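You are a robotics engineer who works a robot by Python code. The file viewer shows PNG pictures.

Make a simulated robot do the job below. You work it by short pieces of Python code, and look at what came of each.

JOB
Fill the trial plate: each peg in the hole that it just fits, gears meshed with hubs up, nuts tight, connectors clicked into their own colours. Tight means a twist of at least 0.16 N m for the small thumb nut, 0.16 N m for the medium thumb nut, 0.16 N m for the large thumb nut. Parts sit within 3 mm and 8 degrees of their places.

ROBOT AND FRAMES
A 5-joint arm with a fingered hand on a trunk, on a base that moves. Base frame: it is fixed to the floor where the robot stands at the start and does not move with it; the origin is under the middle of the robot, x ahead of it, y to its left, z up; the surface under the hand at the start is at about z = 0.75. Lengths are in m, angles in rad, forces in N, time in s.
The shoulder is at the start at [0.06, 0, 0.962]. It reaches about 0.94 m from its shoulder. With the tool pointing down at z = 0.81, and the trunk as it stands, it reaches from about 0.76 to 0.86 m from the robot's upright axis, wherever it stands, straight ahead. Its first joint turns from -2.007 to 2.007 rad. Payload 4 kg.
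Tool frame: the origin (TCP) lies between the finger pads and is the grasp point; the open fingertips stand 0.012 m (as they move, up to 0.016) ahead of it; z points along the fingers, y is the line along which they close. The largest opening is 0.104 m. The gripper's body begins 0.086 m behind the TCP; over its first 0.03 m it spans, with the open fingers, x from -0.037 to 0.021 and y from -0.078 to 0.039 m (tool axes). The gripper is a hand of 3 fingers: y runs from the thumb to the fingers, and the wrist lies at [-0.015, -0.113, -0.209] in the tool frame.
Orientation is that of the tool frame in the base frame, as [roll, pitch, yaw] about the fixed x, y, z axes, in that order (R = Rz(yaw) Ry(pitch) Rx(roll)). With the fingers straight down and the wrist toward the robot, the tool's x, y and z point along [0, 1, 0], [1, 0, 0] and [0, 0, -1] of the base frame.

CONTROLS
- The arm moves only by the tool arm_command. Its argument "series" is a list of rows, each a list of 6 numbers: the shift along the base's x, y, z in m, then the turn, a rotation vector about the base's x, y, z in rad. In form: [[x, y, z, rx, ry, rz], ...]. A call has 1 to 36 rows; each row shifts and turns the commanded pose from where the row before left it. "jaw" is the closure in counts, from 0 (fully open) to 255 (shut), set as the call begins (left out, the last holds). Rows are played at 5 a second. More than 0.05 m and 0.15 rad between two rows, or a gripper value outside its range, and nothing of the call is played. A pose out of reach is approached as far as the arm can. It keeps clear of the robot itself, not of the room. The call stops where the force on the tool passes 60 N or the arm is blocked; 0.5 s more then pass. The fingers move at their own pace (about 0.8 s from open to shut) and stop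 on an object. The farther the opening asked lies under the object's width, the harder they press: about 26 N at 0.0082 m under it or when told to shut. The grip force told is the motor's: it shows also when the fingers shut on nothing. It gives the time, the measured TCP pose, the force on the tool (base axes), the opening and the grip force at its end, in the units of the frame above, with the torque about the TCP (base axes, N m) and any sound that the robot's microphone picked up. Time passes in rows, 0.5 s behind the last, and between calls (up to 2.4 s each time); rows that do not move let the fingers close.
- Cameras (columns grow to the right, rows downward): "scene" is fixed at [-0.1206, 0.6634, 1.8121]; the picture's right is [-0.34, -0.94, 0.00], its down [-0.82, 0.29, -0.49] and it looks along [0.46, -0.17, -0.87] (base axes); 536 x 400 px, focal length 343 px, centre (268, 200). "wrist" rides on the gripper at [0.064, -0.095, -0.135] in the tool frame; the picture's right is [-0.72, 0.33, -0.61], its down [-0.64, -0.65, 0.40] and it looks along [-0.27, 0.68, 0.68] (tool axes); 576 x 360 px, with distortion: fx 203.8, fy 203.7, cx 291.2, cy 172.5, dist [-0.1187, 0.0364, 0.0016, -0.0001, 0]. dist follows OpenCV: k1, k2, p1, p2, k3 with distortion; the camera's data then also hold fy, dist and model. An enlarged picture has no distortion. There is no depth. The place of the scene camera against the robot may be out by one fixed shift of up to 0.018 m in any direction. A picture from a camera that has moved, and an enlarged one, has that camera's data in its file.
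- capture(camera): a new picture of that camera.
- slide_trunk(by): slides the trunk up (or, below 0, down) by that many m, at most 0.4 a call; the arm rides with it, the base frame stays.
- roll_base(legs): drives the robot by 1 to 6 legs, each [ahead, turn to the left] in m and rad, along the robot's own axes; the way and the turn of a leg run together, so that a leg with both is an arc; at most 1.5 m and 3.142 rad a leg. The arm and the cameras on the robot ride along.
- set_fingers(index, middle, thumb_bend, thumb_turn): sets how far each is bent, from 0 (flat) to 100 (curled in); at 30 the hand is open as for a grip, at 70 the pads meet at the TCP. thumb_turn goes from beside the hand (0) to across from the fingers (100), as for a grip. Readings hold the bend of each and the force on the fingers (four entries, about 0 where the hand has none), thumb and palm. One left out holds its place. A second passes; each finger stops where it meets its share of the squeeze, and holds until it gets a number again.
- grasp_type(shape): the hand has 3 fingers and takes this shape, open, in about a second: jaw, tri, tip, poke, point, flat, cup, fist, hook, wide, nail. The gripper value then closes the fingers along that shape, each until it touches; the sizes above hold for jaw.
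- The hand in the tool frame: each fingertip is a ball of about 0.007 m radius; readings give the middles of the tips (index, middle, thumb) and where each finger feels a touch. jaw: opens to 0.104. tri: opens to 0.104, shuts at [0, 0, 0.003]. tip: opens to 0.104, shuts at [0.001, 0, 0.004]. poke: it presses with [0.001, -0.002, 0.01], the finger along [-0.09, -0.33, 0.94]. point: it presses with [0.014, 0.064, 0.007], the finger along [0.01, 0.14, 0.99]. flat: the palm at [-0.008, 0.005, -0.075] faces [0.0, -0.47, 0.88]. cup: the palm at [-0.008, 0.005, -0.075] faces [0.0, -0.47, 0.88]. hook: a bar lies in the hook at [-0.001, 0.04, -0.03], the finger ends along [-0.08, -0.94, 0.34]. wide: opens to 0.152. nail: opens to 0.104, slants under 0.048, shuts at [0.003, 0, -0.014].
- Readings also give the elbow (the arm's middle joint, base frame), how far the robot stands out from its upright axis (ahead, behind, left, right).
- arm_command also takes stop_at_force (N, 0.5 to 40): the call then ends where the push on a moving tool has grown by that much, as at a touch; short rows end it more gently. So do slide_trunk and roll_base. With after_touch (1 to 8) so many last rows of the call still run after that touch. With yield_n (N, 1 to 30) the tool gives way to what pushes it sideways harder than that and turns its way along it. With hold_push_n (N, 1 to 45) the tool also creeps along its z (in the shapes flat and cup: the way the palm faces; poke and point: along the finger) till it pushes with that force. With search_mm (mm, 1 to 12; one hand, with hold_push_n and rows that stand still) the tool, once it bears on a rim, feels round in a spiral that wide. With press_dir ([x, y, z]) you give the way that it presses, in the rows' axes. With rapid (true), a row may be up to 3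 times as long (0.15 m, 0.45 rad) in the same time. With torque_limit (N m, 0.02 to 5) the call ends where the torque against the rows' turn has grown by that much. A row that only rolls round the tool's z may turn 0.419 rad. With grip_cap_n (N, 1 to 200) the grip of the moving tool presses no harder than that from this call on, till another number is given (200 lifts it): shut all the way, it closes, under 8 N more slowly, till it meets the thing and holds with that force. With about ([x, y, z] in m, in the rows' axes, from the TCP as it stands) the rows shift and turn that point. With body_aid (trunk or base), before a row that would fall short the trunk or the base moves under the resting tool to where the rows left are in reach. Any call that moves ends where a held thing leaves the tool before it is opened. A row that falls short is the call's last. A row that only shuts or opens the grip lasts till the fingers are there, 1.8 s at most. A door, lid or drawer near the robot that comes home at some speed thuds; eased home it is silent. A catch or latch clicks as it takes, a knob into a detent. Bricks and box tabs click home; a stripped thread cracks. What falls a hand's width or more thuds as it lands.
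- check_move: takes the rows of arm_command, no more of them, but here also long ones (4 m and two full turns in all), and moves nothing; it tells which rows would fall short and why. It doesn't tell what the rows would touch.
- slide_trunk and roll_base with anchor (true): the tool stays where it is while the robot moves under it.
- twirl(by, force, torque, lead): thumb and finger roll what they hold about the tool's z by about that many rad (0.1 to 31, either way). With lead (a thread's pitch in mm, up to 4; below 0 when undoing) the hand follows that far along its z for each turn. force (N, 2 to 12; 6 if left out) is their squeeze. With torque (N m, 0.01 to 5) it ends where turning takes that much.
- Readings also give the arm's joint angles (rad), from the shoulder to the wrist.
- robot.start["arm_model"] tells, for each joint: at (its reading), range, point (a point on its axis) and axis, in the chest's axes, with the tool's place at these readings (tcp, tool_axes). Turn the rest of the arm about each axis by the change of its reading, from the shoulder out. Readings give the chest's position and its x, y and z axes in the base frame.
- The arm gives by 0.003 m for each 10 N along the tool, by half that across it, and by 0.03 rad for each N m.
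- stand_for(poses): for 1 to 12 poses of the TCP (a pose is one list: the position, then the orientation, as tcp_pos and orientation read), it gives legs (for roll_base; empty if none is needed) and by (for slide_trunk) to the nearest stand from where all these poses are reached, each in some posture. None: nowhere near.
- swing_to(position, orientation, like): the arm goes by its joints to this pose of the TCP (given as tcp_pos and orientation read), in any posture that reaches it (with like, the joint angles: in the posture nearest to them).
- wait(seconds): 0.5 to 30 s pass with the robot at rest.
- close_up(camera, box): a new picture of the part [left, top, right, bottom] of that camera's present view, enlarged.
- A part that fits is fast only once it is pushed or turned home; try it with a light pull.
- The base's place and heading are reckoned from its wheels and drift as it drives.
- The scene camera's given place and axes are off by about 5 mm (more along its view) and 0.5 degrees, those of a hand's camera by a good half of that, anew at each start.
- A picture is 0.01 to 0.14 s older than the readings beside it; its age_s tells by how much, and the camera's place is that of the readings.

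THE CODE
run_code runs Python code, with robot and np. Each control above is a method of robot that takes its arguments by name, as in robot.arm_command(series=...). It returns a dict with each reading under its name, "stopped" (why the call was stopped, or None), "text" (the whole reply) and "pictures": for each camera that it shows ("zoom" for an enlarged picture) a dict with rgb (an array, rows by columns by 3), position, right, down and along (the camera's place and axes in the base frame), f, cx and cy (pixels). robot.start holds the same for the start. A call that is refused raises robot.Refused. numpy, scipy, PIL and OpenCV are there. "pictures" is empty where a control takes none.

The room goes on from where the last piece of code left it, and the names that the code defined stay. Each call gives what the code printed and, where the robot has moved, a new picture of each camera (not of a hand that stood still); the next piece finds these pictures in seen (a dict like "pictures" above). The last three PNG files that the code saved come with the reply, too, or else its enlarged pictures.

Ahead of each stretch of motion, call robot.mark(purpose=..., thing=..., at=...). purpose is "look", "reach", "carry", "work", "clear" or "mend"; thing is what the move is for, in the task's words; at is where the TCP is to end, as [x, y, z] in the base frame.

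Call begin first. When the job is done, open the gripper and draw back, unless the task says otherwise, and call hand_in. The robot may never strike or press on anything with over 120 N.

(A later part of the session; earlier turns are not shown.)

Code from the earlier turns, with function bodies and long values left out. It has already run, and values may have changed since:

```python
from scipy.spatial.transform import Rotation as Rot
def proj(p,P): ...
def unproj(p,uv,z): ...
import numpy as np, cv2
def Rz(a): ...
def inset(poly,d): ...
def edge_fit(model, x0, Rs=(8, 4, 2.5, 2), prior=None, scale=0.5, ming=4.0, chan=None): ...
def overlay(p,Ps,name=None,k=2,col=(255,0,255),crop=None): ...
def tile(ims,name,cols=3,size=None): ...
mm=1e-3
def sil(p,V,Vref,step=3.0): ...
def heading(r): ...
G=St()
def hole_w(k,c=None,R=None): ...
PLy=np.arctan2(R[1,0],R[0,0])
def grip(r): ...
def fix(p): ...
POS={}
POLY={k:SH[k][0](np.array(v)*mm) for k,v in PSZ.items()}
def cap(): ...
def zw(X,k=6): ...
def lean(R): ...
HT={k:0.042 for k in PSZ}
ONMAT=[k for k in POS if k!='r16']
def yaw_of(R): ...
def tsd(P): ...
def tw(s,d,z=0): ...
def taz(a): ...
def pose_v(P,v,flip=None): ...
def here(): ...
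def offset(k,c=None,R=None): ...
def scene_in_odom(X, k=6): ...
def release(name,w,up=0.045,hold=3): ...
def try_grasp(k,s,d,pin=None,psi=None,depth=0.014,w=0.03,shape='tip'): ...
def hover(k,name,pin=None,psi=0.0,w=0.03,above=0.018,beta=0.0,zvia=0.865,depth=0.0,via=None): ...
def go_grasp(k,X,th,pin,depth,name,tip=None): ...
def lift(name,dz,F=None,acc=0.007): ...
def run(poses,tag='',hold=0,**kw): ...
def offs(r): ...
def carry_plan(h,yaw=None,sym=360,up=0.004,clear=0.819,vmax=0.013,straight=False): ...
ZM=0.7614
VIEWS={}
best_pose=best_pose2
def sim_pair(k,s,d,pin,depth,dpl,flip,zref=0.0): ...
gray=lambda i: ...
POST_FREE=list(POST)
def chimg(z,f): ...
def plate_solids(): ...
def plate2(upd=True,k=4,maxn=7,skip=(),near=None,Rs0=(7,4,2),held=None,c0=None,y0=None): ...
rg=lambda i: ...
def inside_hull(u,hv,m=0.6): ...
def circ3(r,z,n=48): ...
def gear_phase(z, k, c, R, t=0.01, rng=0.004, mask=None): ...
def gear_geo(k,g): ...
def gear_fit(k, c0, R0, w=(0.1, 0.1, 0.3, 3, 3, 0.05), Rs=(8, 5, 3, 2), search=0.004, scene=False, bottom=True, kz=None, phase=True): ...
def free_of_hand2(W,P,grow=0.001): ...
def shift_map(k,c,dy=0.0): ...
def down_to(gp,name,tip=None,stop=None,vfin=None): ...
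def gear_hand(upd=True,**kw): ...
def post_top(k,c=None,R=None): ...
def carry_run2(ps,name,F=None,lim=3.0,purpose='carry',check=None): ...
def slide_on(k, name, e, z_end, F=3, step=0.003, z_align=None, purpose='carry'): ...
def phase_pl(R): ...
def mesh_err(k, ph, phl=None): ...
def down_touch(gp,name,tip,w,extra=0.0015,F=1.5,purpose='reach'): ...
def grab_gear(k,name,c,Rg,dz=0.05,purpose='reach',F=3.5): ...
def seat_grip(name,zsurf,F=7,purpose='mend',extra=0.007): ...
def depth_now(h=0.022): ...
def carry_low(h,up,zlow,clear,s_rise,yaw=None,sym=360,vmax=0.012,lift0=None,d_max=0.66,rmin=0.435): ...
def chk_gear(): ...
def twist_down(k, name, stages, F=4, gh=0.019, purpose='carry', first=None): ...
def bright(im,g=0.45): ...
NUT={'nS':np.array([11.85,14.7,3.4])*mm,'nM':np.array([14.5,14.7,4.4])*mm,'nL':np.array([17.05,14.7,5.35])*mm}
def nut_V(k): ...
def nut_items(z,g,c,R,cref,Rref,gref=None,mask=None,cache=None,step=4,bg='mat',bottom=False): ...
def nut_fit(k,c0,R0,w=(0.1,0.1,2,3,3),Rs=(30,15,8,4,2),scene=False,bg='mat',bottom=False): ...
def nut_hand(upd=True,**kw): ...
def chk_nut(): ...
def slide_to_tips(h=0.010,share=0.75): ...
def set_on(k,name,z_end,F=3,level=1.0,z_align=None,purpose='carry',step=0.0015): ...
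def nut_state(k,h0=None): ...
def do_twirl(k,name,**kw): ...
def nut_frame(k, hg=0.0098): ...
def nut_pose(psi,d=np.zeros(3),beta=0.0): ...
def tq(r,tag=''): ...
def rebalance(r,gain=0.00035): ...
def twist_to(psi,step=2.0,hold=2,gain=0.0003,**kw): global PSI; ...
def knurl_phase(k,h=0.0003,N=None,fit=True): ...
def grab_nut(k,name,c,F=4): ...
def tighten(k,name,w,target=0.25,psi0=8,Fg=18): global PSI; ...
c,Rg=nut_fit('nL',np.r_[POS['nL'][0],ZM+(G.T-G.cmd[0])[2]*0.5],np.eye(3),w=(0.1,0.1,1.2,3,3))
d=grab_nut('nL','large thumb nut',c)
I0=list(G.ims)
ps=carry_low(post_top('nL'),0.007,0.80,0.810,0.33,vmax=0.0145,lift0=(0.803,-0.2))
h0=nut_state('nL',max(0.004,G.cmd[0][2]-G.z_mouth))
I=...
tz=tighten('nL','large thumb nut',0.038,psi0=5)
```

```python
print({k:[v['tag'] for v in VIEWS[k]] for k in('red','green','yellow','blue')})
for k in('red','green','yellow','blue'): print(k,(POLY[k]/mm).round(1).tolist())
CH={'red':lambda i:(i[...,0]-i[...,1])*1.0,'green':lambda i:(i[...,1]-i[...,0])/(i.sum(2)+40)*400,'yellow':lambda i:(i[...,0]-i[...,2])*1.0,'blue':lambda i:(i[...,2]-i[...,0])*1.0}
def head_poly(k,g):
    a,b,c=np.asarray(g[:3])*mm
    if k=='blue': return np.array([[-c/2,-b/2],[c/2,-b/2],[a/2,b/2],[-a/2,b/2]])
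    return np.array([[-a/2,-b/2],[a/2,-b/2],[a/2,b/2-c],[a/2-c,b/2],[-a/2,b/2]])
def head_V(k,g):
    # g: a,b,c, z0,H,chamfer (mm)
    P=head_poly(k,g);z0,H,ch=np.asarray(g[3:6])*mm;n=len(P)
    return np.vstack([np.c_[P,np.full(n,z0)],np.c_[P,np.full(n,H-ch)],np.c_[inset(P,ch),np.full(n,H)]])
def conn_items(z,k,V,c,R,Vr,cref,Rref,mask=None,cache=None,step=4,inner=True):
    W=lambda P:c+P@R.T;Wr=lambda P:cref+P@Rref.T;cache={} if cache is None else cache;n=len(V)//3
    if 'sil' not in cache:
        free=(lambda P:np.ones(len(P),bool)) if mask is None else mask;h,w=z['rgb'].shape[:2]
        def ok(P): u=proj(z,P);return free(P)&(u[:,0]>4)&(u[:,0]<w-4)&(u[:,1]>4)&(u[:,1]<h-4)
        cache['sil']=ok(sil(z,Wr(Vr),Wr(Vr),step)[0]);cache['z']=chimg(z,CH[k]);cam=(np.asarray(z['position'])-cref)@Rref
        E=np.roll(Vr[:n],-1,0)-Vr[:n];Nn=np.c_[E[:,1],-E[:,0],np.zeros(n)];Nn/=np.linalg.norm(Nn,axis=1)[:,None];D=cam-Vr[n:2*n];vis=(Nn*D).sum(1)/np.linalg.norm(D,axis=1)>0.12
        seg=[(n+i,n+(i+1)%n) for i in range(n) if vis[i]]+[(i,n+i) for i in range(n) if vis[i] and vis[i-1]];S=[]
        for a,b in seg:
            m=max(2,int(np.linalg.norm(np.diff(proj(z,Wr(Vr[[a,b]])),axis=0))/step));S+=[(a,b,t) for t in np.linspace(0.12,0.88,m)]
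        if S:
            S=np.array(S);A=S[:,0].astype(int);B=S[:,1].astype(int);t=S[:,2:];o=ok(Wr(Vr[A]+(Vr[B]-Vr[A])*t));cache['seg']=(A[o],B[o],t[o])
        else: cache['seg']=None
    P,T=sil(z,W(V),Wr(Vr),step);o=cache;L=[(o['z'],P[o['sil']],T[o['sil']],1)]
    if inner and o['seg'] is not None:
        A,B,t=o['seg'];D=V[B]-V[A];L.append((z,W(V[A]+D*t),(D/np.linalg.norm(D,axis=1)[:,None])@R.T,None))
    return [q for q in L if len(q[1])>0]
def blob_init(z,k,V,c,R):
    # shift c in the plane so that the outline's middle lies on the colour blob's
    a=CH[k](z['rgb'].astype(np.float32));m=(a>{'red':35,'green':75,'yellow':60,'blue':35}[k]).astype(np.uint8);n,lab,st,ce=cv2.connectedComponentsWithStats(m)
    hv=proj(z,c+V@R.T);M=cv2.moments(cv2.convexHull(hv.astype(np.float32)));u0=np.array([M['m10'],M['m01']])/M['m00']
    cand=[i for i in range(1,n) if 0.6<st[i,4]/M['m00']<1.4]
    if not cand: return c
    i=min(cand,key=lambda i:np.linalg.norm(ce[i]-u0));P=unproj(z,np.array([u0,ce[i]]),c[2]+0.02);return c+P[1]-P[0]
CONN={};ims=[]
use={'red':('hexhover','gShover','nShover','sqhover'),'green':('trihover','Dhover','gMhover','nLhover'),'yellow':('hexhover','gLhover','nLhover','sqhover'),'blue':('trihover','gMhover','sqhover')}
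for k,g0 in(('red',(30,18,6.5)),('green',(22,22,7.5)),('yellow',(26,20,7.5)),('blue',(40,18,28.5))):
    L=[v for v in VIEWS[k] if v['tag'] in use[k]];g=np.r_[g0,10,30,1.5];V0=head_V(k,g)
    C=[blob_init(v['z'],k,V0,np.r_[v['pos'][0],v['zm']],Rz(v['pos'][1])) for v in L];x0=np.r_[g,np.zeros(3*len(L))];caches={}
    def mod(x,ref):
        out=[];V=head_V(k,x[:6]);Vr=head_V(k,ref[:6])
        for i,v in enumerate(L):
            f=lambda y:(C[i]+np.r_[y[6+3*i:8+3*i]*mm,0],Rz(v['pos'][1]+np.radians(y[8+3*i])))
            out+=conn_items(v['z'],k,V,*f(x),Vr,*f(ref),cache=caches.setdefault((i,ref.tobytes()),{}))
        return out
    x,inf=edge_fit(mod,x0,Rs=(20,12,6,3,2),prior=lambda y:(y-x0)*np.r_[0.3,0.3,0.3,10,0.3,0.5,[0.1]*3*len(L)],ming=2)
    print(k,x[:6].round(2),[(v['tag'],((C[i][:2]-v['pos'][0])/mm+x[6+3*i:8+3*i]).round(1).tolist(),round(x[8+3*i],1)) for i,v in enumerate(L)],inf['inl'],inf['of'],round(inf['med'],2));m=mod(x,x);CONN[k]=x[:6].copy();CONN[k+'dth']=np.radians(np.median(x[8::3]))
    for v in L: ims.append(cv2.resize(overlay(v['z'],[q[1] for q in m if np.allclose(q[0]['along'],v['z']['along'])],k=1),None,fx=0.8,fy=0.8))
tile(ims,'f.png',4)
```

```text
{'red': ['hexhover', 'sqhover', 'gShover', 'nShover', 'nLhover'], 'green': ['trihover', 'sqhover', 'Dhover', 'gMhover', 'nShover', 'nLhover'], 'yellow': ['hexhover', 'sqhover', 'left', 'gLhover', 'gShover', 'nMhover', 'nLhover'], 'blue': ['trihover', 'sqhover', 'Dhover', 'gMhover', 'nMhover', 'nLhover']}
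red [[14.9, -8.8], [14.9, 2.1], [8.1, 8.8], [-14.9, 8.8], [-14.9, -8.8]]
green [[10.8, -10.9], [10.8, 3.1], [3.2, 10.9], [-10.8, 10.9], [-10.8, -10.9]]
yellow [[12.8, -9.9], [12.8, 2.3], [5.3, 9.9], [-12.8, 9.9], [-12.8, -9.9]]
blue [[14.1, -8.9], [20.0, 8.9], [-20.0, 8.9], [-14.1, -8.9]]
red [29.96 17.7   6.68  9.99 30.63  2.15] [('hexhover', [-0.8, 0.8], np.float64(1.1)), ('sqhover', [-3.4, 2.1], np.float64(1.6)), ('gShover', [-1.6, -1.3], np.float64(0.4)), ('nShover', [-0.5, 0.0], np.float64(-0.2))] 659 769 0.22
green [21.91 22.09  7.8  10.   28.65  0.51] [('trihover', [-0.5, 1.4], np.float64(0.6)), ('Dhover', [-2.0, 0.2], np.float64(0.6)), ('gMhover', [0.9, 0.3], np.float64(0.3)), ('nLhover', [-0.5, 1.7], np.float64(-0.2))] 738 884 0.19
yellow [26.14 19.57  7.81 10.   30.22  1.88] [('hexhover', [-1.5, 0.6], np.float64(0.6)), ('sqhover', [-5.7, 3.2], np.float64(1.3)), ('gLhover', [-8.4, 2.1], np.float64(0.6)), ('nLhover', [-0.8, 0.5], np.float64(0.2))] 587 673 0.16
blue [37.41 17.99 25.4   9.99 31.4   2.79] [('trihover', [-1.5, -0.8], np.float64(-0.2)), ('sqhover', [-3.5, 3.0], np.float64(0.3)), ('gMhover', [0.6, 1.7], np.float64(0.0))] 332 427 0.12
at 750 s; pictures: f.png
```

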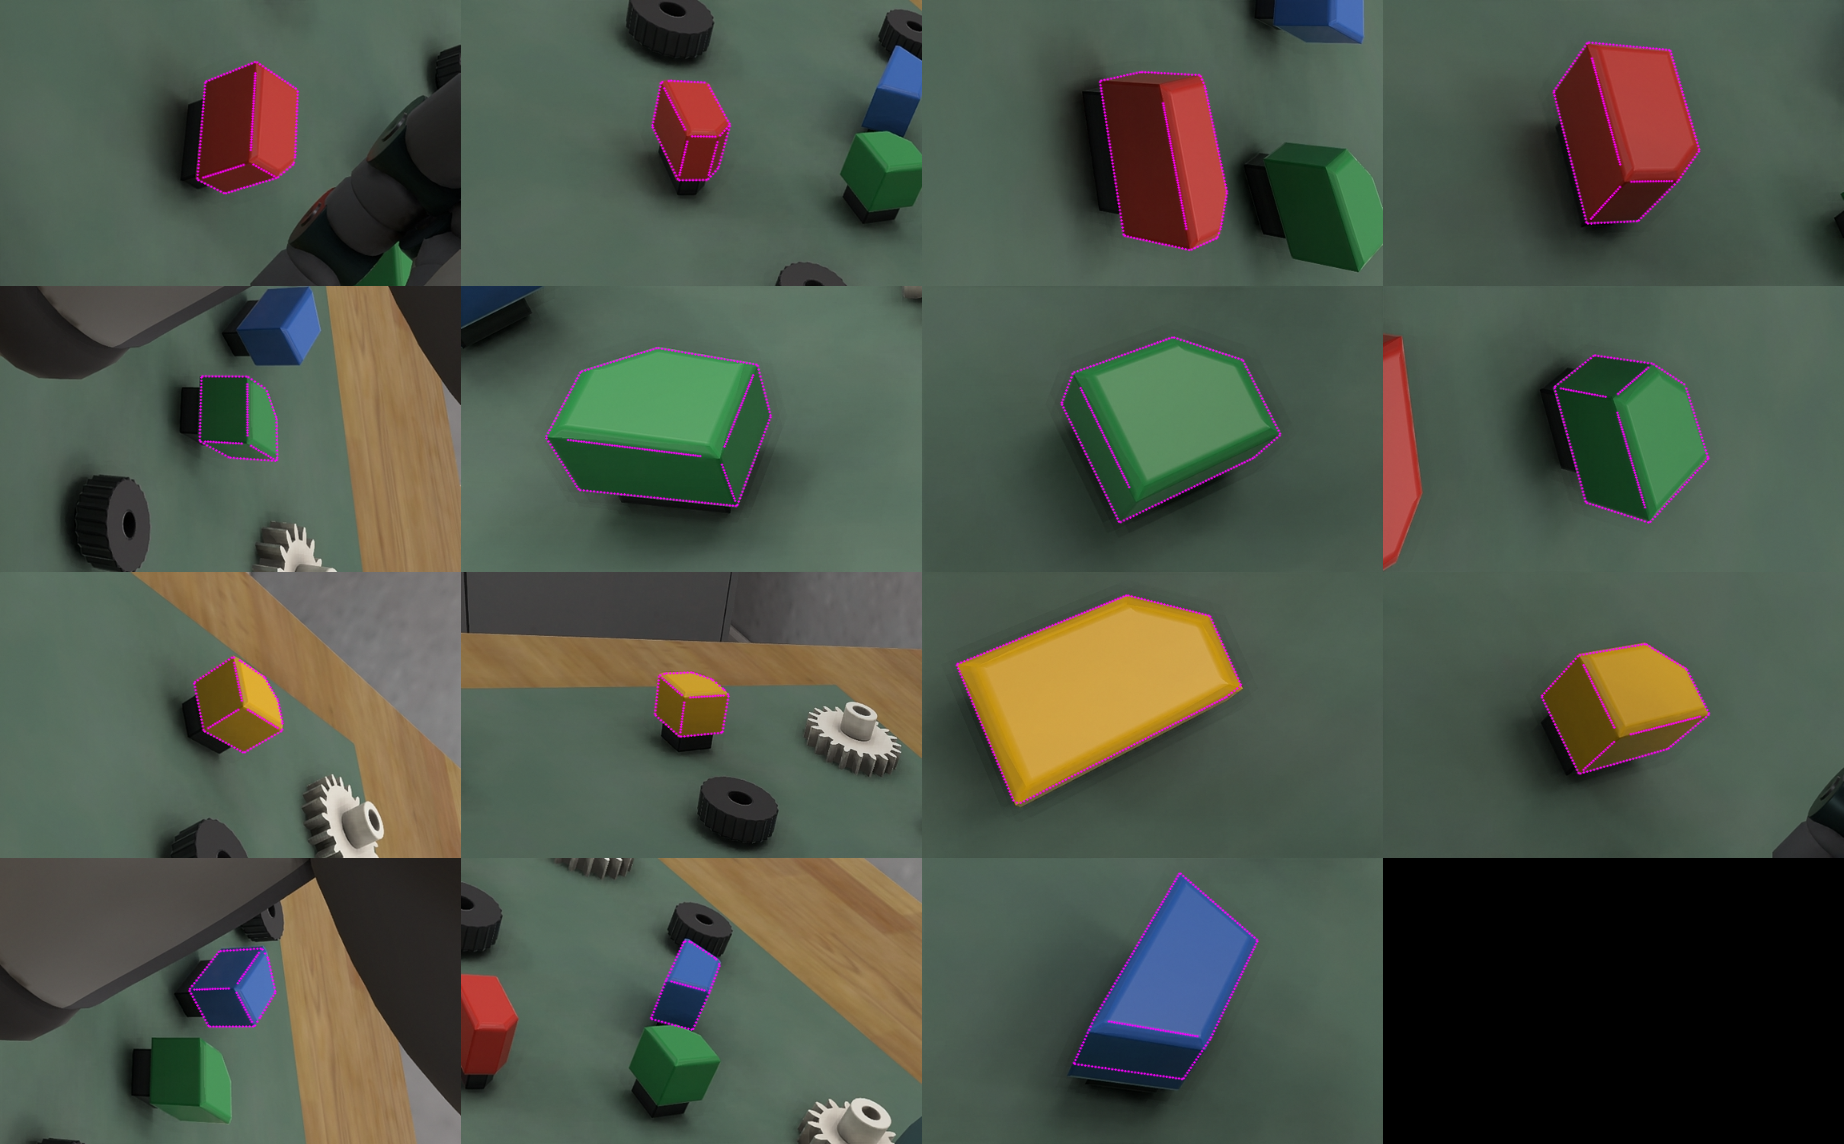

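```python
def plug_V(k,g,ins=3.0):
    P=inset(head_poly(k,g),ins*mm);n=len(P);return np.vstack([np.c_[inset(P,0.0005),np.zeros(n)],np.c_[P,np.full(n,0.0006)],np.c_[P,np.full(n,g[3]*mm)]])
def plug_items(z,Vp,c,R,Vpr,Vhr,cref,Rref,cache,mask=None,step=3):
    W=lambda P:c+P@R.T;Wr=lambda P:cref+P@Rref.T
    if 'plug' not in cache:
        P=sil(z,Wr(Vpr),Wr(Vpr),step)[0];cache['plug']=~inside_hull(proj(z,P),proj(z,Wr(Vhr)),-step)&(True if mask is None else mask(P));cache['zp']=chimg(z,lambda i:-np.log(gray(i)+8)*40)
    P,T=sil(z,W(Vp),Wr(Vpr),step);o=cache['plug'];return [(cache['zp'],P[o],T[o],1)] if o.any() else []
ims=[]
use['blue']=('trihover','gMhover','sqhover','Dhover')
for k,g0 in(('red',(30,17.8,6.7)),('green',(21.9,22,7.8)),('yellow',(26,19.8,7.8)),('blue',(40.3,17.9,28))):
    L=[v for v in VIEWS[k] if v['tag'] in use[k]];g=np.r_[g0,10,30,1.6];V0=head_V(k,g)
    C=[blob_init(v['z'],k,V0,np.r_[v['pos'][0],v['zm']],Rz(v['pos'][1])) for v in L];x0=np.r_[g0,10,20,3.0,np.zeros(3*len(L))];caches={}
    gg=lambda x:np.r_[x[:4],x[3]+x[4],1.6]
    def mod(x,ref):
        out=[];V=head_V(k,gg(x));Vr=head_V(k,gg(ref))
        for i,v in enumerate(L):
            f=lambda y:(C[i]+np.r_[y[6+3*i:8+3*i]*mm,0],Rz(v['pos'][1]+np.radians(y[8+3*i])));ca=caches.setdefault((i,ref.tobytes()),{})
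            out+=conn_items(v['z'],k,V,*f(x),Vr,*f(ref),cache=ca)+plug_items(v['z'],plug_V(k,gg(x),x[5]),*f(x),plug_V(k,gg(ref),ref[5]),Vr,*f(ref),ca)
        return out
    x,inf=edge_fit(mod,x0,Rs=(14,8,4),prior=lambda y:(y-x0)*np.r_[3,3,3,1,3,1,[0.1]*3*len(L)],ming=2);x1=x.copy()
    x,inf=edge_fit(mod,x1,Rs=(5,3,2),prior=lambda y:(y-x1)*np.r_[[0.3]*6,[0.1]*3*len(L)],ming=2)
    print(k,x[:6].round(2),[(v['tag'],((C[i][:2]-v['pos'][0])/mm+x[6+3*i:8+3*i]).round(1).tolist(),float(round(x[8+3*i],1))) for i,v in enumerate(L)],inf['inl'],inf['of'],round(inf['med'],2));m=mod(x,x);CONN[k]=gg(x);CONN[k+'ins']=x[5];CONN[k+'dth']=np.radians(np.median(x[8::3]))
    for v in L: ims.append(cv2.resize(overlay(dict(v['z'],rgb=bright(v['z']['rgb'],0.7)),[q[1] for q in m if np.allclose(q[0]['along'],v['z']['along'])],k=1),None,fx=0.8,fy=0.8))
tile(ims,'f.png',4)
```

```text
red [30.05 17.91  6.77  9.77 20.13  3.1 ] [('hexhover', [-0.7, 1.0], 0.4), ('sqhover', [-3.5, 2.5], 1.6), ('gShover', [-1.3, -1.2], 0.3), ('nShover', [-0.5, 0.4], 0.1)] 790 972 0.17
green [21.89 22.07  7.79 10.1  19.73  3.1 ] [('trihover', [-0.7, 1.1], 0.6), ('Dhover', [-2.0, 0.1], 0.6), ('gMhover', [0.9, 0.3], 0.3), ('nLhover', [-0.6, 1.7], -0.1)] 852 1019 0.21
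yellow [26.17 19.6   7.82  9.73 20.02  3.02] [('hexhover', [-1.5, 1.2], 0.6), ('sqhover', [-5.8, 3.6], 1.4), ('gLhover', [-8.4, 2.1], 0.6), ('nLhover', [-0.8, 0.7], 0.2)] 688 774 0.19
blue [40.44 18.03 28.43 11.03 19.82  3.04] [('trihover', [-2.3, -1.2], -0.5), ('sqhover', [-3.5, 2.7], 0.4), ('Dhover', [-2.9, -0.3], 0.5), ('gMhover', [0.8, 2.8], 0.0)] 668 888 0.17
at 750 s; pictures: f.png
```

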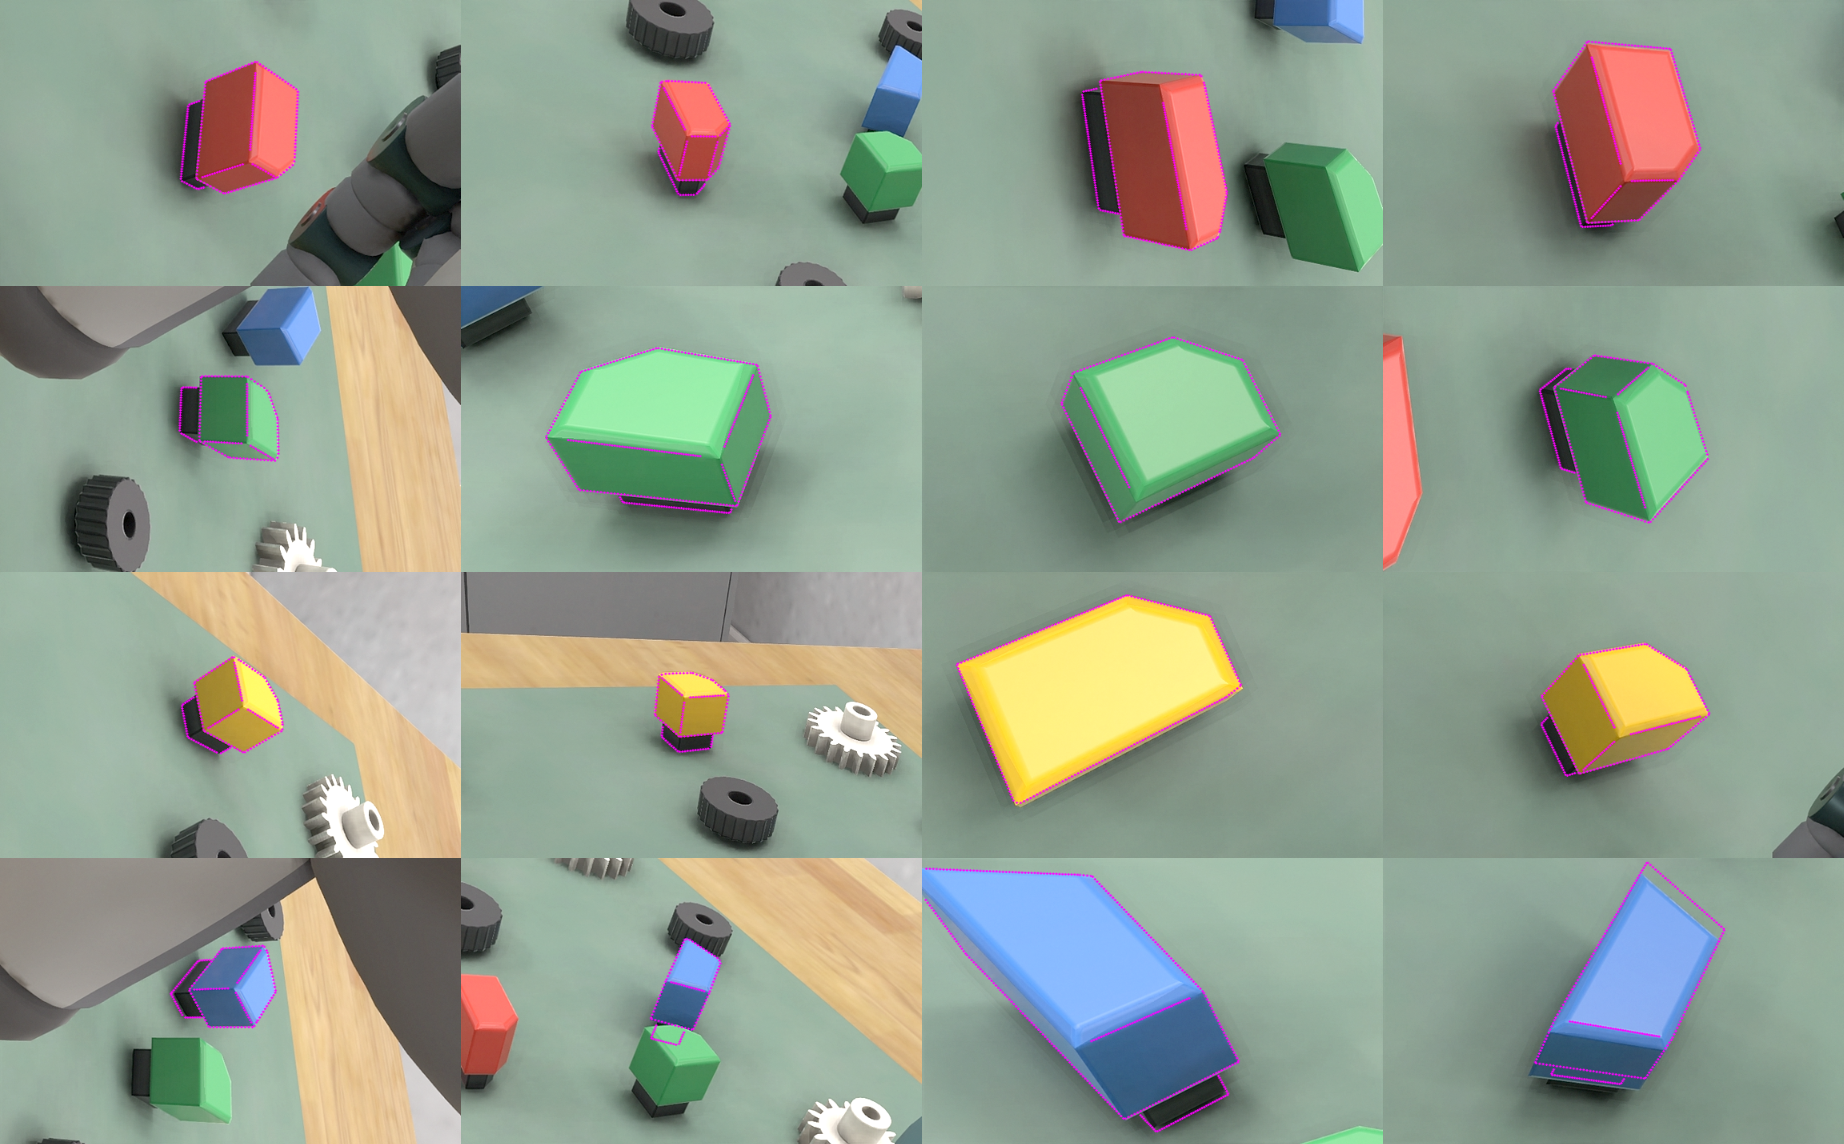

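```python
for k,g in(('red',(30,17.95,6.8)),('green',(21.95,22,7.8)),('yellow',(26.05,19.85,7.8)),('blue',(40.3,18,28.3))):
    CONN[k]=np.r_[g,9.9,29.9,1.6];HT[k]=0.030
    if not CONN.get(k+'done'): POS[k][1]=POS[k][1]+np.radians(0.3);CONN[k+'done']=True
CV={k:(head_V(k,CONN[k]),plug_V(k,CONN[k],3.05)) for k in('red','green','yellow','blue')}
def conn_fit(k,c0,R0,w=(0.1,0.1,0.6,3,3,0.05),Rs=(16,8,4,2),scene=False,blob=False,plug=True,wsc=None):
    Wf=fix(G.W);mid=c0+R0@[0,0,0.018];z=zw(mid,6 if k!='blue' else 5);mask=lambda P:free_of_hand2(Wf,P);V,Vp=CV[k]
    if blob: c0=blob_init(z,k,V,c0,R0)
    zs=[(z,mask)]+([(scene_in_odom(mid),None)] if scene else []);caches={};piv=np.array([0,0,0.02])
    def ps(x): R=Rot.from_rotvec(np.radians(x[3:6])).as_matrix()@R0;return c0+R0@piv+x[:3]*mm-R@piv,R
    def mod(x,ref):
        out=[]
        for i,(zz,mk_) in enumerate(zs):
            ca=caches.setdefault((i,ref.tobytes()),{});st=4 if i==0 else 1.2
            out+=conn_items(zz,k,V,*ps(x),V,*ps(ref),mask=mk_,cache=ca,step=st)
            if plug: out+=plug_items(zz,Vp,*ps(x),Vp,V,*ps(ref),ca,mask=mk_,step=st)
        return out
    x,inf=edge_fit(mod,np.zeros(6),Rs=Rs,prior=lambda y:y*np.array(w),ming=2);c,R=ps(x);m=mod(x,x)
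    print(k,'fit',x.round(2),inf['inl'],inf['of'],round(inf['med'],2),'sd',inf['sd'].round(2),'lean',lean(R),'z',round(c[2],4))
    G.ims=[overlay(dict(zz,rgb=bright(zz['rgb'],0.8)),[q[1] for q in m if np.allclose(q[0]['position'],zz['position'])],k=1 if i==0 else 3,**({} if i==0 else dict(crop=50))) for i,(zz,_) in enumerate(zs)];return c,R
def conn_hand(upd=True,**kw):
    o,Rp=G.part;kw.setdefault('w',(0.1,0.1,0.3,0.15,0.15,0.05))
    c,R=conn_fit(G.k,G.T+G.R@o,G.R@Rp,**kw);pp=(G.R.T@(c-G.T),G.R.T@R);print('  o',(pp[0]/mm).round(2),'grip point',((pp[0]+pp[1]@G.gp)/mm).round(1))
    if upd: G.part=pp
    return pp
s0,d0=tsd(G.sh)[0];print(s0,d0,taz(heading(G.r)))
for s,d in((s0,d0),(s0-0.02,d0-0.016)): sim_pair('yellow',s,d,270,0.0085,d,False)
try_grasp('yellow',s0,d0,pin=270,depth=0.0085,w=0.038)
for dd in(0.05,0.07,0.09):
    s,d=s0+0.78*dd,d0+0.625*dd;sim_pair('green',s,d,270,0.0085,d,False)
try_grasp('green',s,d,pin=270,depth=0.0085,w=0.034)
try_grasp('green',0.15,0.155,pin=0,depth=0.0085,w=0.034)
```

```text
-0.028354385418641992 0.11224203495955098 -51.95087854924979
yellow (np.float64(-0.028354385418641992), np.float64(0.11224203495955098)) pin 270 a1 36.7 psi -32.5 wrist 0.558 -> a2 -57.5 [-0.005  0.112] wrist 0.623
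yellow (np.float64(-0.048354385418641996), np.float64(0.09624203495955098)) pin 270 a1 34.7 psi -30.5 wrist 0.562 -> a2 -59.5 [-0.088  0.096] wrist 0.705
yellow (np.float64(-0.028354385418641992), np.float64(0.11224203495955098)) a 36.7 psi -32.5 wrist 0.558 {}
green (np.float64(0.010645614581358015), np.float64(0.14349203495955098)) pin 270 a1 27.2 psi -36.5 wrist 0.437 -> a2 -53.5 [-0.02   0.143] wrist 0.486
green (np.float64(0.026245614581358018), np.float64(0.155992034959551)) pin 270 a1 29.0 psi -38.4 wrist 0.430 -> a2 -51.6 [0.03  0.156] wrist 0.436
green (np.float64(0.04184561458135801), np.float64(0.16849203495955098)) pin 270 a1 30.9 psi -40.2 wrist 0.424 -> a2 -49.8 [0.076 0.168] wrist 0.390
green (np.float64(0.04184561458135801), np.float64(0.16849203495955098)) a 30.9 psi -40.2 wrist 0.424 {'blue': 22.2, 'red': 32.1}
green (0.15, 0.155) a 43.4 psi 37.2 wrist 0.521 {'blue': 12.7, 'red': 33.6}
at 750 s; pictures: none, as the robot has not moved
```

```python
TIP=np.array([0.0003,-0.0015,0.0037])
hover('yellow','yellow connector',pin=270,w=0.038,above=0.02,zvia=0.845,via=tw(0.0,0.62,0.85))
c,Rg=conn_fit('yellow',np.r_[POS['yellow'][0],ZM],Rz(POS['yellow'][1]),Rs=(24,12,6,3,2));print((c[:2]-POS['yellow'][0])/mm,(G.T-G.cmd[0])/mm)
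tile(G.ims,'a.png',1)
```

```text
psi -32.5 a 36.7 J1 88.7 wrist 0.554 30
yellow fit [-1.15  1.6   0.58  0.02  0.05 -0.24] 57 57 0.1 sd [0.31 0.58 1.05 0.33 0.32 0.34] lean [ 0.1 -0. ] z 0.762
[-1.1664  1.6127] [-1.3679  1.9156 -2.4313]
at 757 s; pictures: scene, wrist, a.png
```

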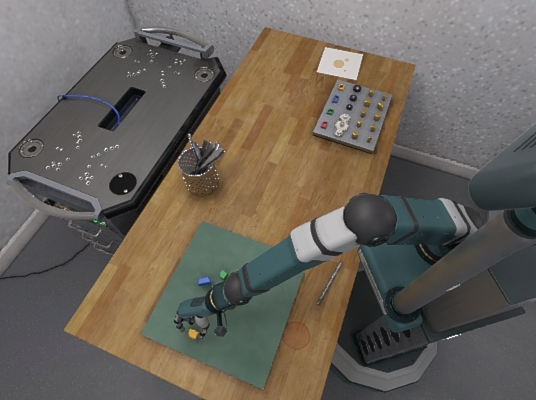

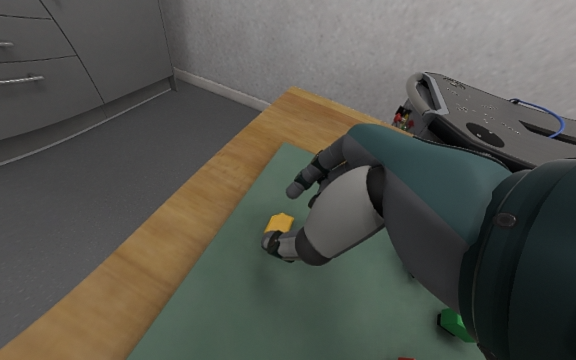

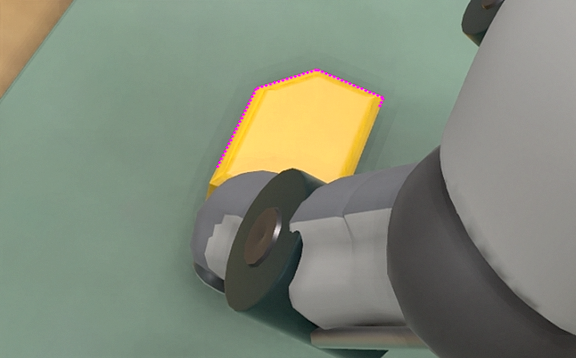

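```python
THUMB=[((0,0,0),7.3),((0,-1.5,-6),8.2),((0,-4,-12),10),((0,-6.5,-20),9.3),((0,-10,-29),9.3),((0,-15,-42),10.5),((0,-20,-55),13)]
def free_of_hand2(W,P,grow=0.0006):
    t=np.array(G.r['fingertips']);cam=np.asarray(W['position']);S=[(G.T+G.R@(t[2]+np.array(d)*mm),r_*mm) for d,r_ in THUMB]
    for f in(0,1):
        if f==1 and G.r.get('shape') in('tip','nail'): continue
        for d,r_ in(((0,0,0),6.3),((0,4,-5),7),((0,9,-10),8),((0,15,-20),8.5),((0,20,-30),9)): S.append((G.T+G.R@(t[f]+np.array(d)*mm),r_*mm))
    D=P-cam;L=np.linalg.norm(D,axis=1);D=D/L[:,None];ok=np.ones(len(P),bool)
    for c,r_ in S:
        s=D@(c-cam);ok&=~((np.linalg.norm((c-cam)-s[:,None]*D,axis=1)<r_+grow)&(s<L+r_*0.3))
    u=proj(W,P);ok&=(u[:,0]>2)&(u[:,0]<574)&(u[:,1]>2)&(u[:,1]<358)
    body=np.array([[300,238],[312,200],[345,172],[372,165],[345,140],[352,125],[400,125],[576,160],[576,360],[470,360],[385,228],[325,261]],np.float32)
    return ok&np.array([cv2.pointPolygonTest(body,(float(a),float(b)),False)<0 for a,b in u])
z=zw(c+[0,0,0.018]);uu,vv=np.meshgrid(np.arange(4,576,8),np.arange(4,358,8));P=unproj(z,np.c_[uu.ravel(),vv.ravel()],ZM);m=free_of_hand2(fix(G.W),P)
I=[overlay(z,[P[~m]],k=1)]
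c,Rg=conn_fit('yellow',c,Rg,Rs=(6,3,2),w=(0.1,0.1,0.4,3,3,0.05),scene=False)
tile(I+G.ims,'a.png',2)
```

```text
yellow fit [-0.24 -0.44  0.83  0.02  0.1   0.08] 79 79 0.1 sd [0.19 0.32 0.57 0.33 0.31 0.26] lean [ 0.2 -0. ] z 0.7628
at 757 s; pictures: a.png
```

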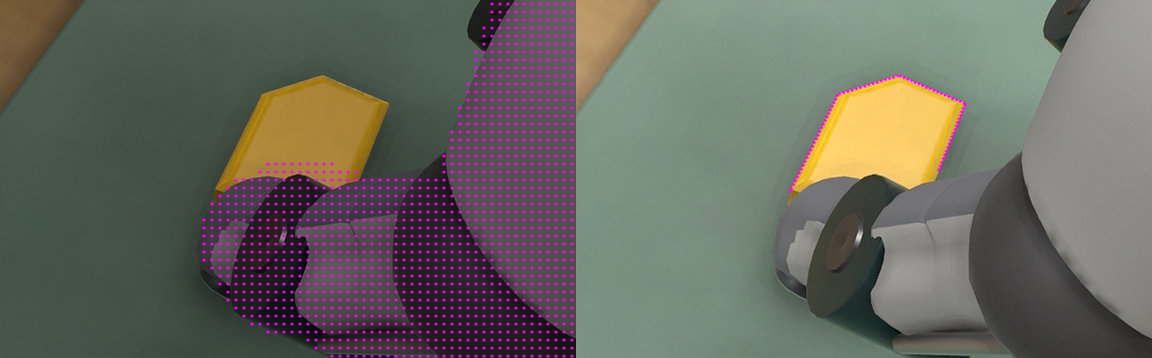

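```python
def grab_conn(k,name,c,Rg,pin,gp,F=6):
    G.gp=np.array(gp);X_=c+Rg@np.r_[G.gp[:2],0]
    go_grasp(k,X_,yaw_of(Rg),pin,HT[k]-G.gp[2],name)
    r=run([],'close',hold=4,jaw=255,grip_cap_n=F);grip(r);cap()
    G.k=k;G.V0=np.vstack(CV[k]);Rp=G.R.T@Rz(yaw_of(Rg));G.part=(TIP-Rp@G.gp,Rp);conn_hand(w=(0.1,0.1,0.6,2,2,0.05),Rs=(24,12,6,3,2))
c,Rg=conn_fit('yellow',np.r_[c[:2],0.7608],Rz(yaw_of(Rg)),Rs=(8,4,2),w=(0.1,0.1,3,3,3,0.05))
grab_conn('yellow','yellow connector',c,Rg,270,(0,-0.003,0.0212));I=list(G.ims)
lift('yellow connector',0.045,F=10);print(offs(G.r));conn_hand()
best_pose(hole_w('yellow')+[0,0,0.012],PLy,360)
tile(I+G.ims,'a.png',2)
```

```text
yellow fit [ 0.62  0.93  0.27  0.04  0.05 -0.54] 79 79 0.28 sd [0.11 0.18 0.32 0.33 0.31 0.24] lean [ 0.1 -0. ] z 0.7611
move [  3.   -1.6 -26.7] psi -33.1
w 0.0213 F 6.0 tips [[0.4, 16.9, 3.3], [-8.1, -3.5, -57.3], [0.4, -20.0, 3.0]] touch [[0.3, 12.1, 3.7], None, [0.6, -14.0, 3.5]] ff [5.1, 0.0, 0.0, 0.0, 5.3, 0.0] f [0.14, -0.03, 0.08] tq [-0.03, 0.02, -0.01]
yellow fit [ 0.02  0.49 -0.25 -0.   -0.2   1.75] 121 135 0.16 sd [0.09 0.19 0.32 0.19 0.24 0.15] lean [-0.2  0. ] z 0.7605
  o [-7.32 -0.96 24.  ] grip point [ 0.4 -1.   4. ]
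w 0.0204 F 10.0 tips [[0.4, 16.9, 3.3], [-8.5, -2.1, -59.2], [0.1, -18.8, 3.1]] touch [[0.0, 12.0, 4.4], None, [-0.1, -13.5, 2.8]] ff [9.8, 0.1, 0.0, 0.1, 9.7, 0.0] f [-0.6, 0.2, -0.2] tq [-0.02, 0.0, 0.0]
[[-0.4, -4.9, 1.1], [-0.2, 5.3, -0.3]]
yellow fit [ 0.07  0.12  0.48 -1.45  0.1   0.09] 133 137 0.15 sd [0.07 0.15 0.26 0.19 0.18 0.13] lean [-0.1  1.5] z 0.807
  o [-7.31 -1.25 23.45] grip point [ 0.7 -0.8  3.6]
heading error 0.2 -> 0.1, tilt 0.1
at 762 s; pictures: scene, wrist, a.png
```

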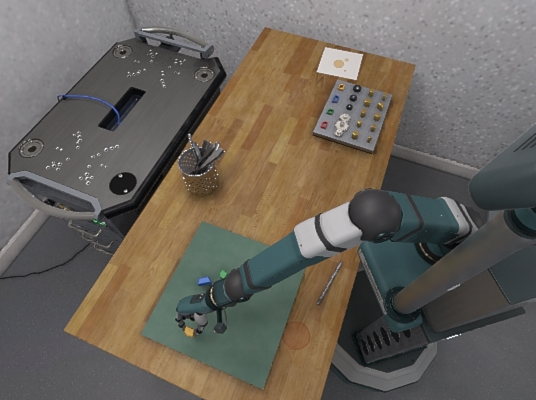

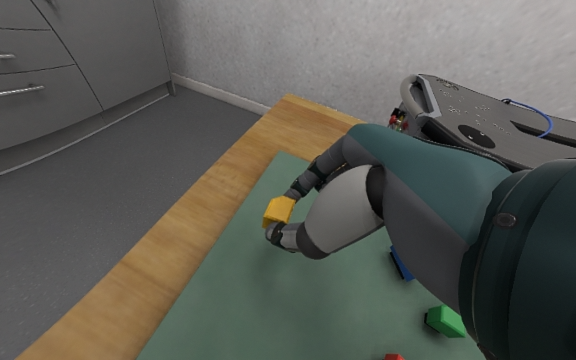

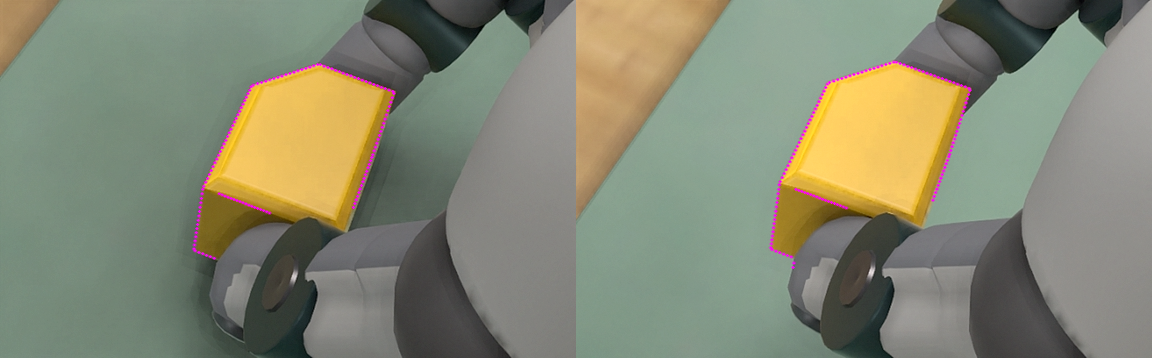

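```python
SOCKH=0.0099
def sock_top(k): return hole_w(k)+[0,0,SOCKH]
G.ims2=[];ps=carry_plan(sock_top('yellow'),PLy,360,up=0.007,clear=0.808,vmax=0.0175,straight=True)
print(np.array([tsd(P)[0] for P,_ in ps[::10]]).round(2).tolist())
carry_run2(ps,'yellow connector')
plate2(held=G.V0);I=list(G.ims);conn_hand(scene=True);e=offset('yellow')
tile(I[:4]+G.ims,'a.png',3)
```

```text
heading error 0.2 -> 0.1, tilt 0.1
[[-0.47, 0.66], [-0.32, 0.65], [-0.15, 0.64], [0.02, 0.62], [0.19, 0.6], [0.37, 0.59], [0.54, 0.57]]
69 rows
[[0.4, -5.6, 1.0], [0.2, 4.4, -0.7]] 9.5 9.8
[[0.0, -4.2, 1.4], [-0.3, 5.2, 0.4]] 9.3 9.9
plate2 shift [-0.74  0.36  1.02] tilt [ 0.41 -0.02] yaw -0.05 412 532 0.26 sd [0.02 0.03 0.08]
yellow fit [-0.68  0.91  0.75  1.09 -0.98  0.37] 219 308 0.21 sd [0.19 0.12 0.28 0.24 0.28 0.19] lean [-1.  -0.8] z 0.792
  o [-6.29 -2.35 23.14] grip point [ 1.2 -1.9  3.1]
bottom-hole [ 0.11  0.95 16.18] in plate axes [-0.6   0.89 16.17] heading 0.4 lean [-0.5 -1. ]
at 776 s; pictures: scene, wrist, a.png
```

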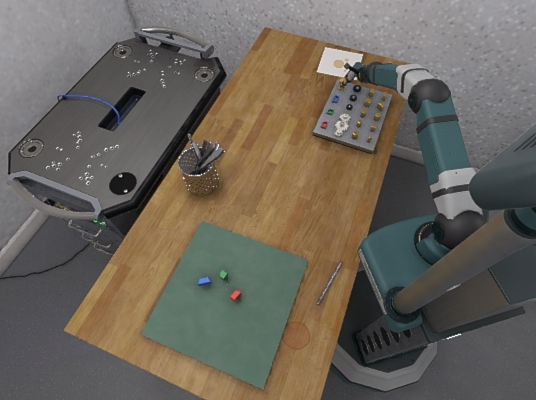

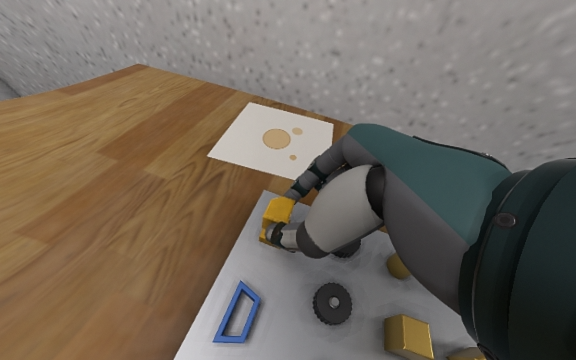

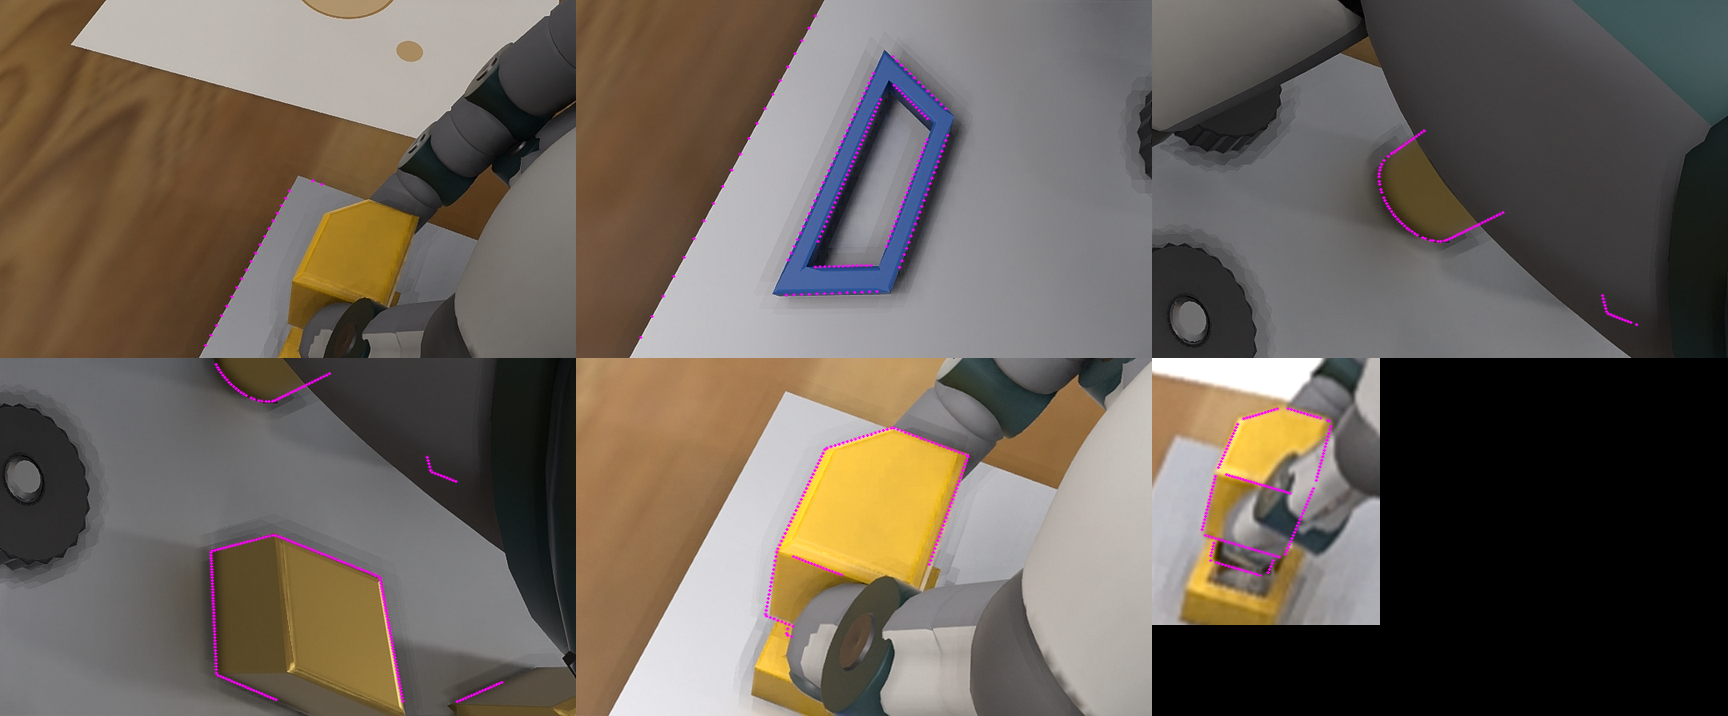

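```python
def conn_to_tips(share=0.5):
    t=np.array(G.r['fingertips']);o,Rp=G.part;g=o+Rp@G.gp;cam=G.R.T@(fix(G.W)['position']-G.T);d=(g-cam)/np.linalg.norm(g-cam)
    y=(t[0,1]+t[2,1])/2+0.0003;s=(y-g[1])/d[1]*share;G.part=(o+s*d,Rp);print('slid',round(s/mm,2))
conn_to_tips();offset('yellow')
r=set_on('yellow','yellow connector',-0.001,F=4,level=0.7,z_align=0.0115)
print(r['text'].split('\n')[-3:])
plate2(held=G.V0);conn_hand(scene=True,plug=False,Rs=(8,4,2));e=offset('yellow')
tile(G.ims,'a.png',3)
```

```text
slid 0.92
bottom-hole [ 0.52  0.67 15.4 ] in plate axes [-0.1   0.94 15.4 ] heading 0.4 lean [-0.5 -1. ]
stopped in row 9: the force on the tool changed by as much a foot height 5.7
w 0.0198 F 9.9 tips [[0.3, 17.0, 3.9], [-8.5, -2.1, -59.2], [1.5, -19.8, 3.1]] touch [[1.9, 11.5, 3.7], None, [0.5, -14.3, 2.6]] ff [10.1, 0.0, 0.0, 0.0, 10.1, 0.0] f [-1.9, -0.7, 1.9] tq [-0.01, 0.02, 0.0]
[]
['chest position: [-0.0045, 0.0938, 1.0427]', 'chest axes: [[0.9993, -0.0373, 0.0001], [0.0373, 0.9993, 0.0], [-0.0001, 0.0, 1.0]]', "stopped in row 9: the force on the tool changed by as much as was asked; the commanded pose now lies on the row's line, as far along as the tool got"]
plate2 shift [-0.55 -0.49  0.71] tilt [0.49 0.05] yaw 0.04 390 480 0.29 sd [0.02 0.03 0.08]
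yellow fit [ 0.34 -0.03  0.66 -0.54  2.17 -1.79] 214 314 0.11 sd [0.19 0.11 0.29 0.2  0.27 0.18] lean [ 1.8 -0.1] z 0.7819
  o [-6.66 -2.02 23.06] grip point [ 1.5 -1.2  3.3]
bottom-hole [-0.43  0.06  6.54] in plate axes [-0.41 -0.19  6.54] heading -1.0 lean [1.1 1.5]
at 779 s; pictures: scene, wrist, a.png
```

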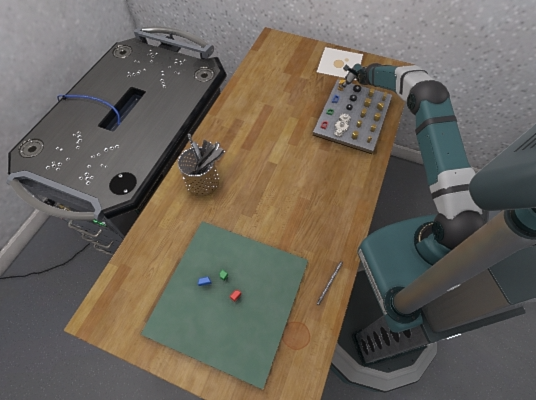

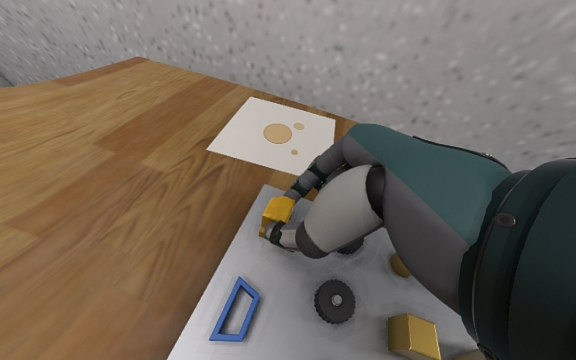

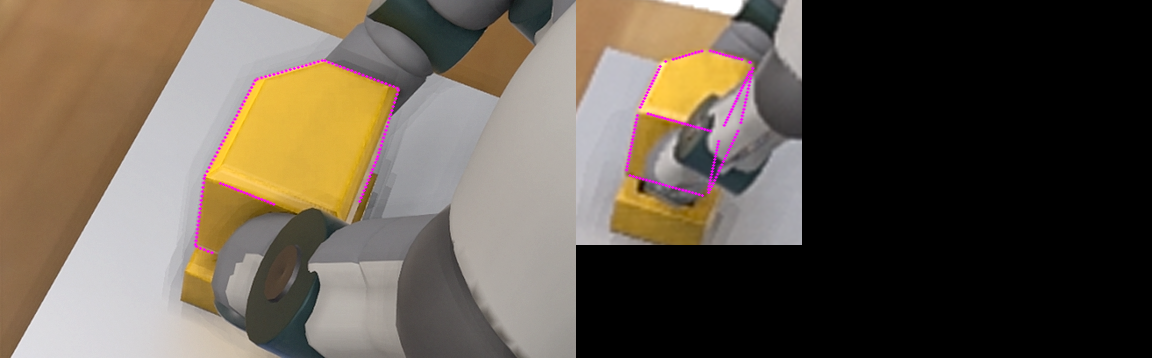

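```python
def sounds(r): return [l for l in r['text'].split('\n') if any(w in l.lower() for w in('sound','heard','click','microphone','crack','thud'))]+[(k,v) for k,v in r.items() if 'sound' in k]
def press(name,dz,F,Fg=None,step=0.0012,side=None,purpose='work',hold0=2):
    p0,v=here();f=np.array(G.r['contact_force']);d=np.r_[np.clip(f[:2]*0.00025,-0.001,0.001),0] if side is None else side
    robot.mark(purpose=purpose,thing=name,at=(p0+[0,0,-dz]).tolist())
    if Fg: r=run([(P,pose_v(P,v)) for P in (p0+d*t for t in np.arange(1,hold0+1)/hold0)],'firm',jaw=255,grip_cap_n=Fg);p0=G.cmd[0];d=np.zeros(3)
    n=int(np.ceil(abs(dz)/step));pts=[p0+d*min(1,t*2)+[0,0,-dz*t] for t in np.arange(1,n+1)/n]
    r=run([(P,pose_v(P,v)) for P in pts],'press',stop_at_force=F);print(r['stopped'] and r['stopped'][:45],'went',round((p0[2]-G.cmd[0][2])/mm,1),sounds(r));grip(r);cap();return r
r=press('yellow connector',0.014,20,Fg=22)
plate2(held=G.V0);conn_hand(scene=True,plug=False,Rs=(16,8,4,2));e=offset('yellow')
tile(G.ims,'a.png',3)
```

```text
None went 14.0 ['heard: snap']
w 0.0184 F 21.8 tips [[2.0, 16.3, 3.9], [-7.9, -3.0, -59.2], [1.4, -17.4, 2.4]] touch [[2.1, 12.2, 4.7], None, [1.4, -14.6, 2.8]] ff [22.5, 0.0, 0.0, 0.0, 23.6, 0.1] f [-2.2, -0.4, 10.4] tq [0.06, -0.02, 0.01]
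plate2 shift [ 0.54 -0.62 -0.43] tilt [ 0.46 -0.05] yaw -0.03 345 417 0.41 sd [0.03 0.03 0.1 ]
yellow fit [ 0.25  0.06  1.01  1.09 -2.13  2.32] 189 270 0.17 sd [0.18 0.11 0.25 0.32 0.4  0.19] lean [-0.8 -1.1] z 0.7761
  o [-5.32 -1.56 22.68] grip point [ 2.1 -0.9  2.6]
bottom-hole [0.1  0.22 1.61] in plate axes [-0.07  0.24  1.6 ] heading 1.3 lean [-0.2 -1. ]
at 782 s; pictures: scene, wrist, a.png
```

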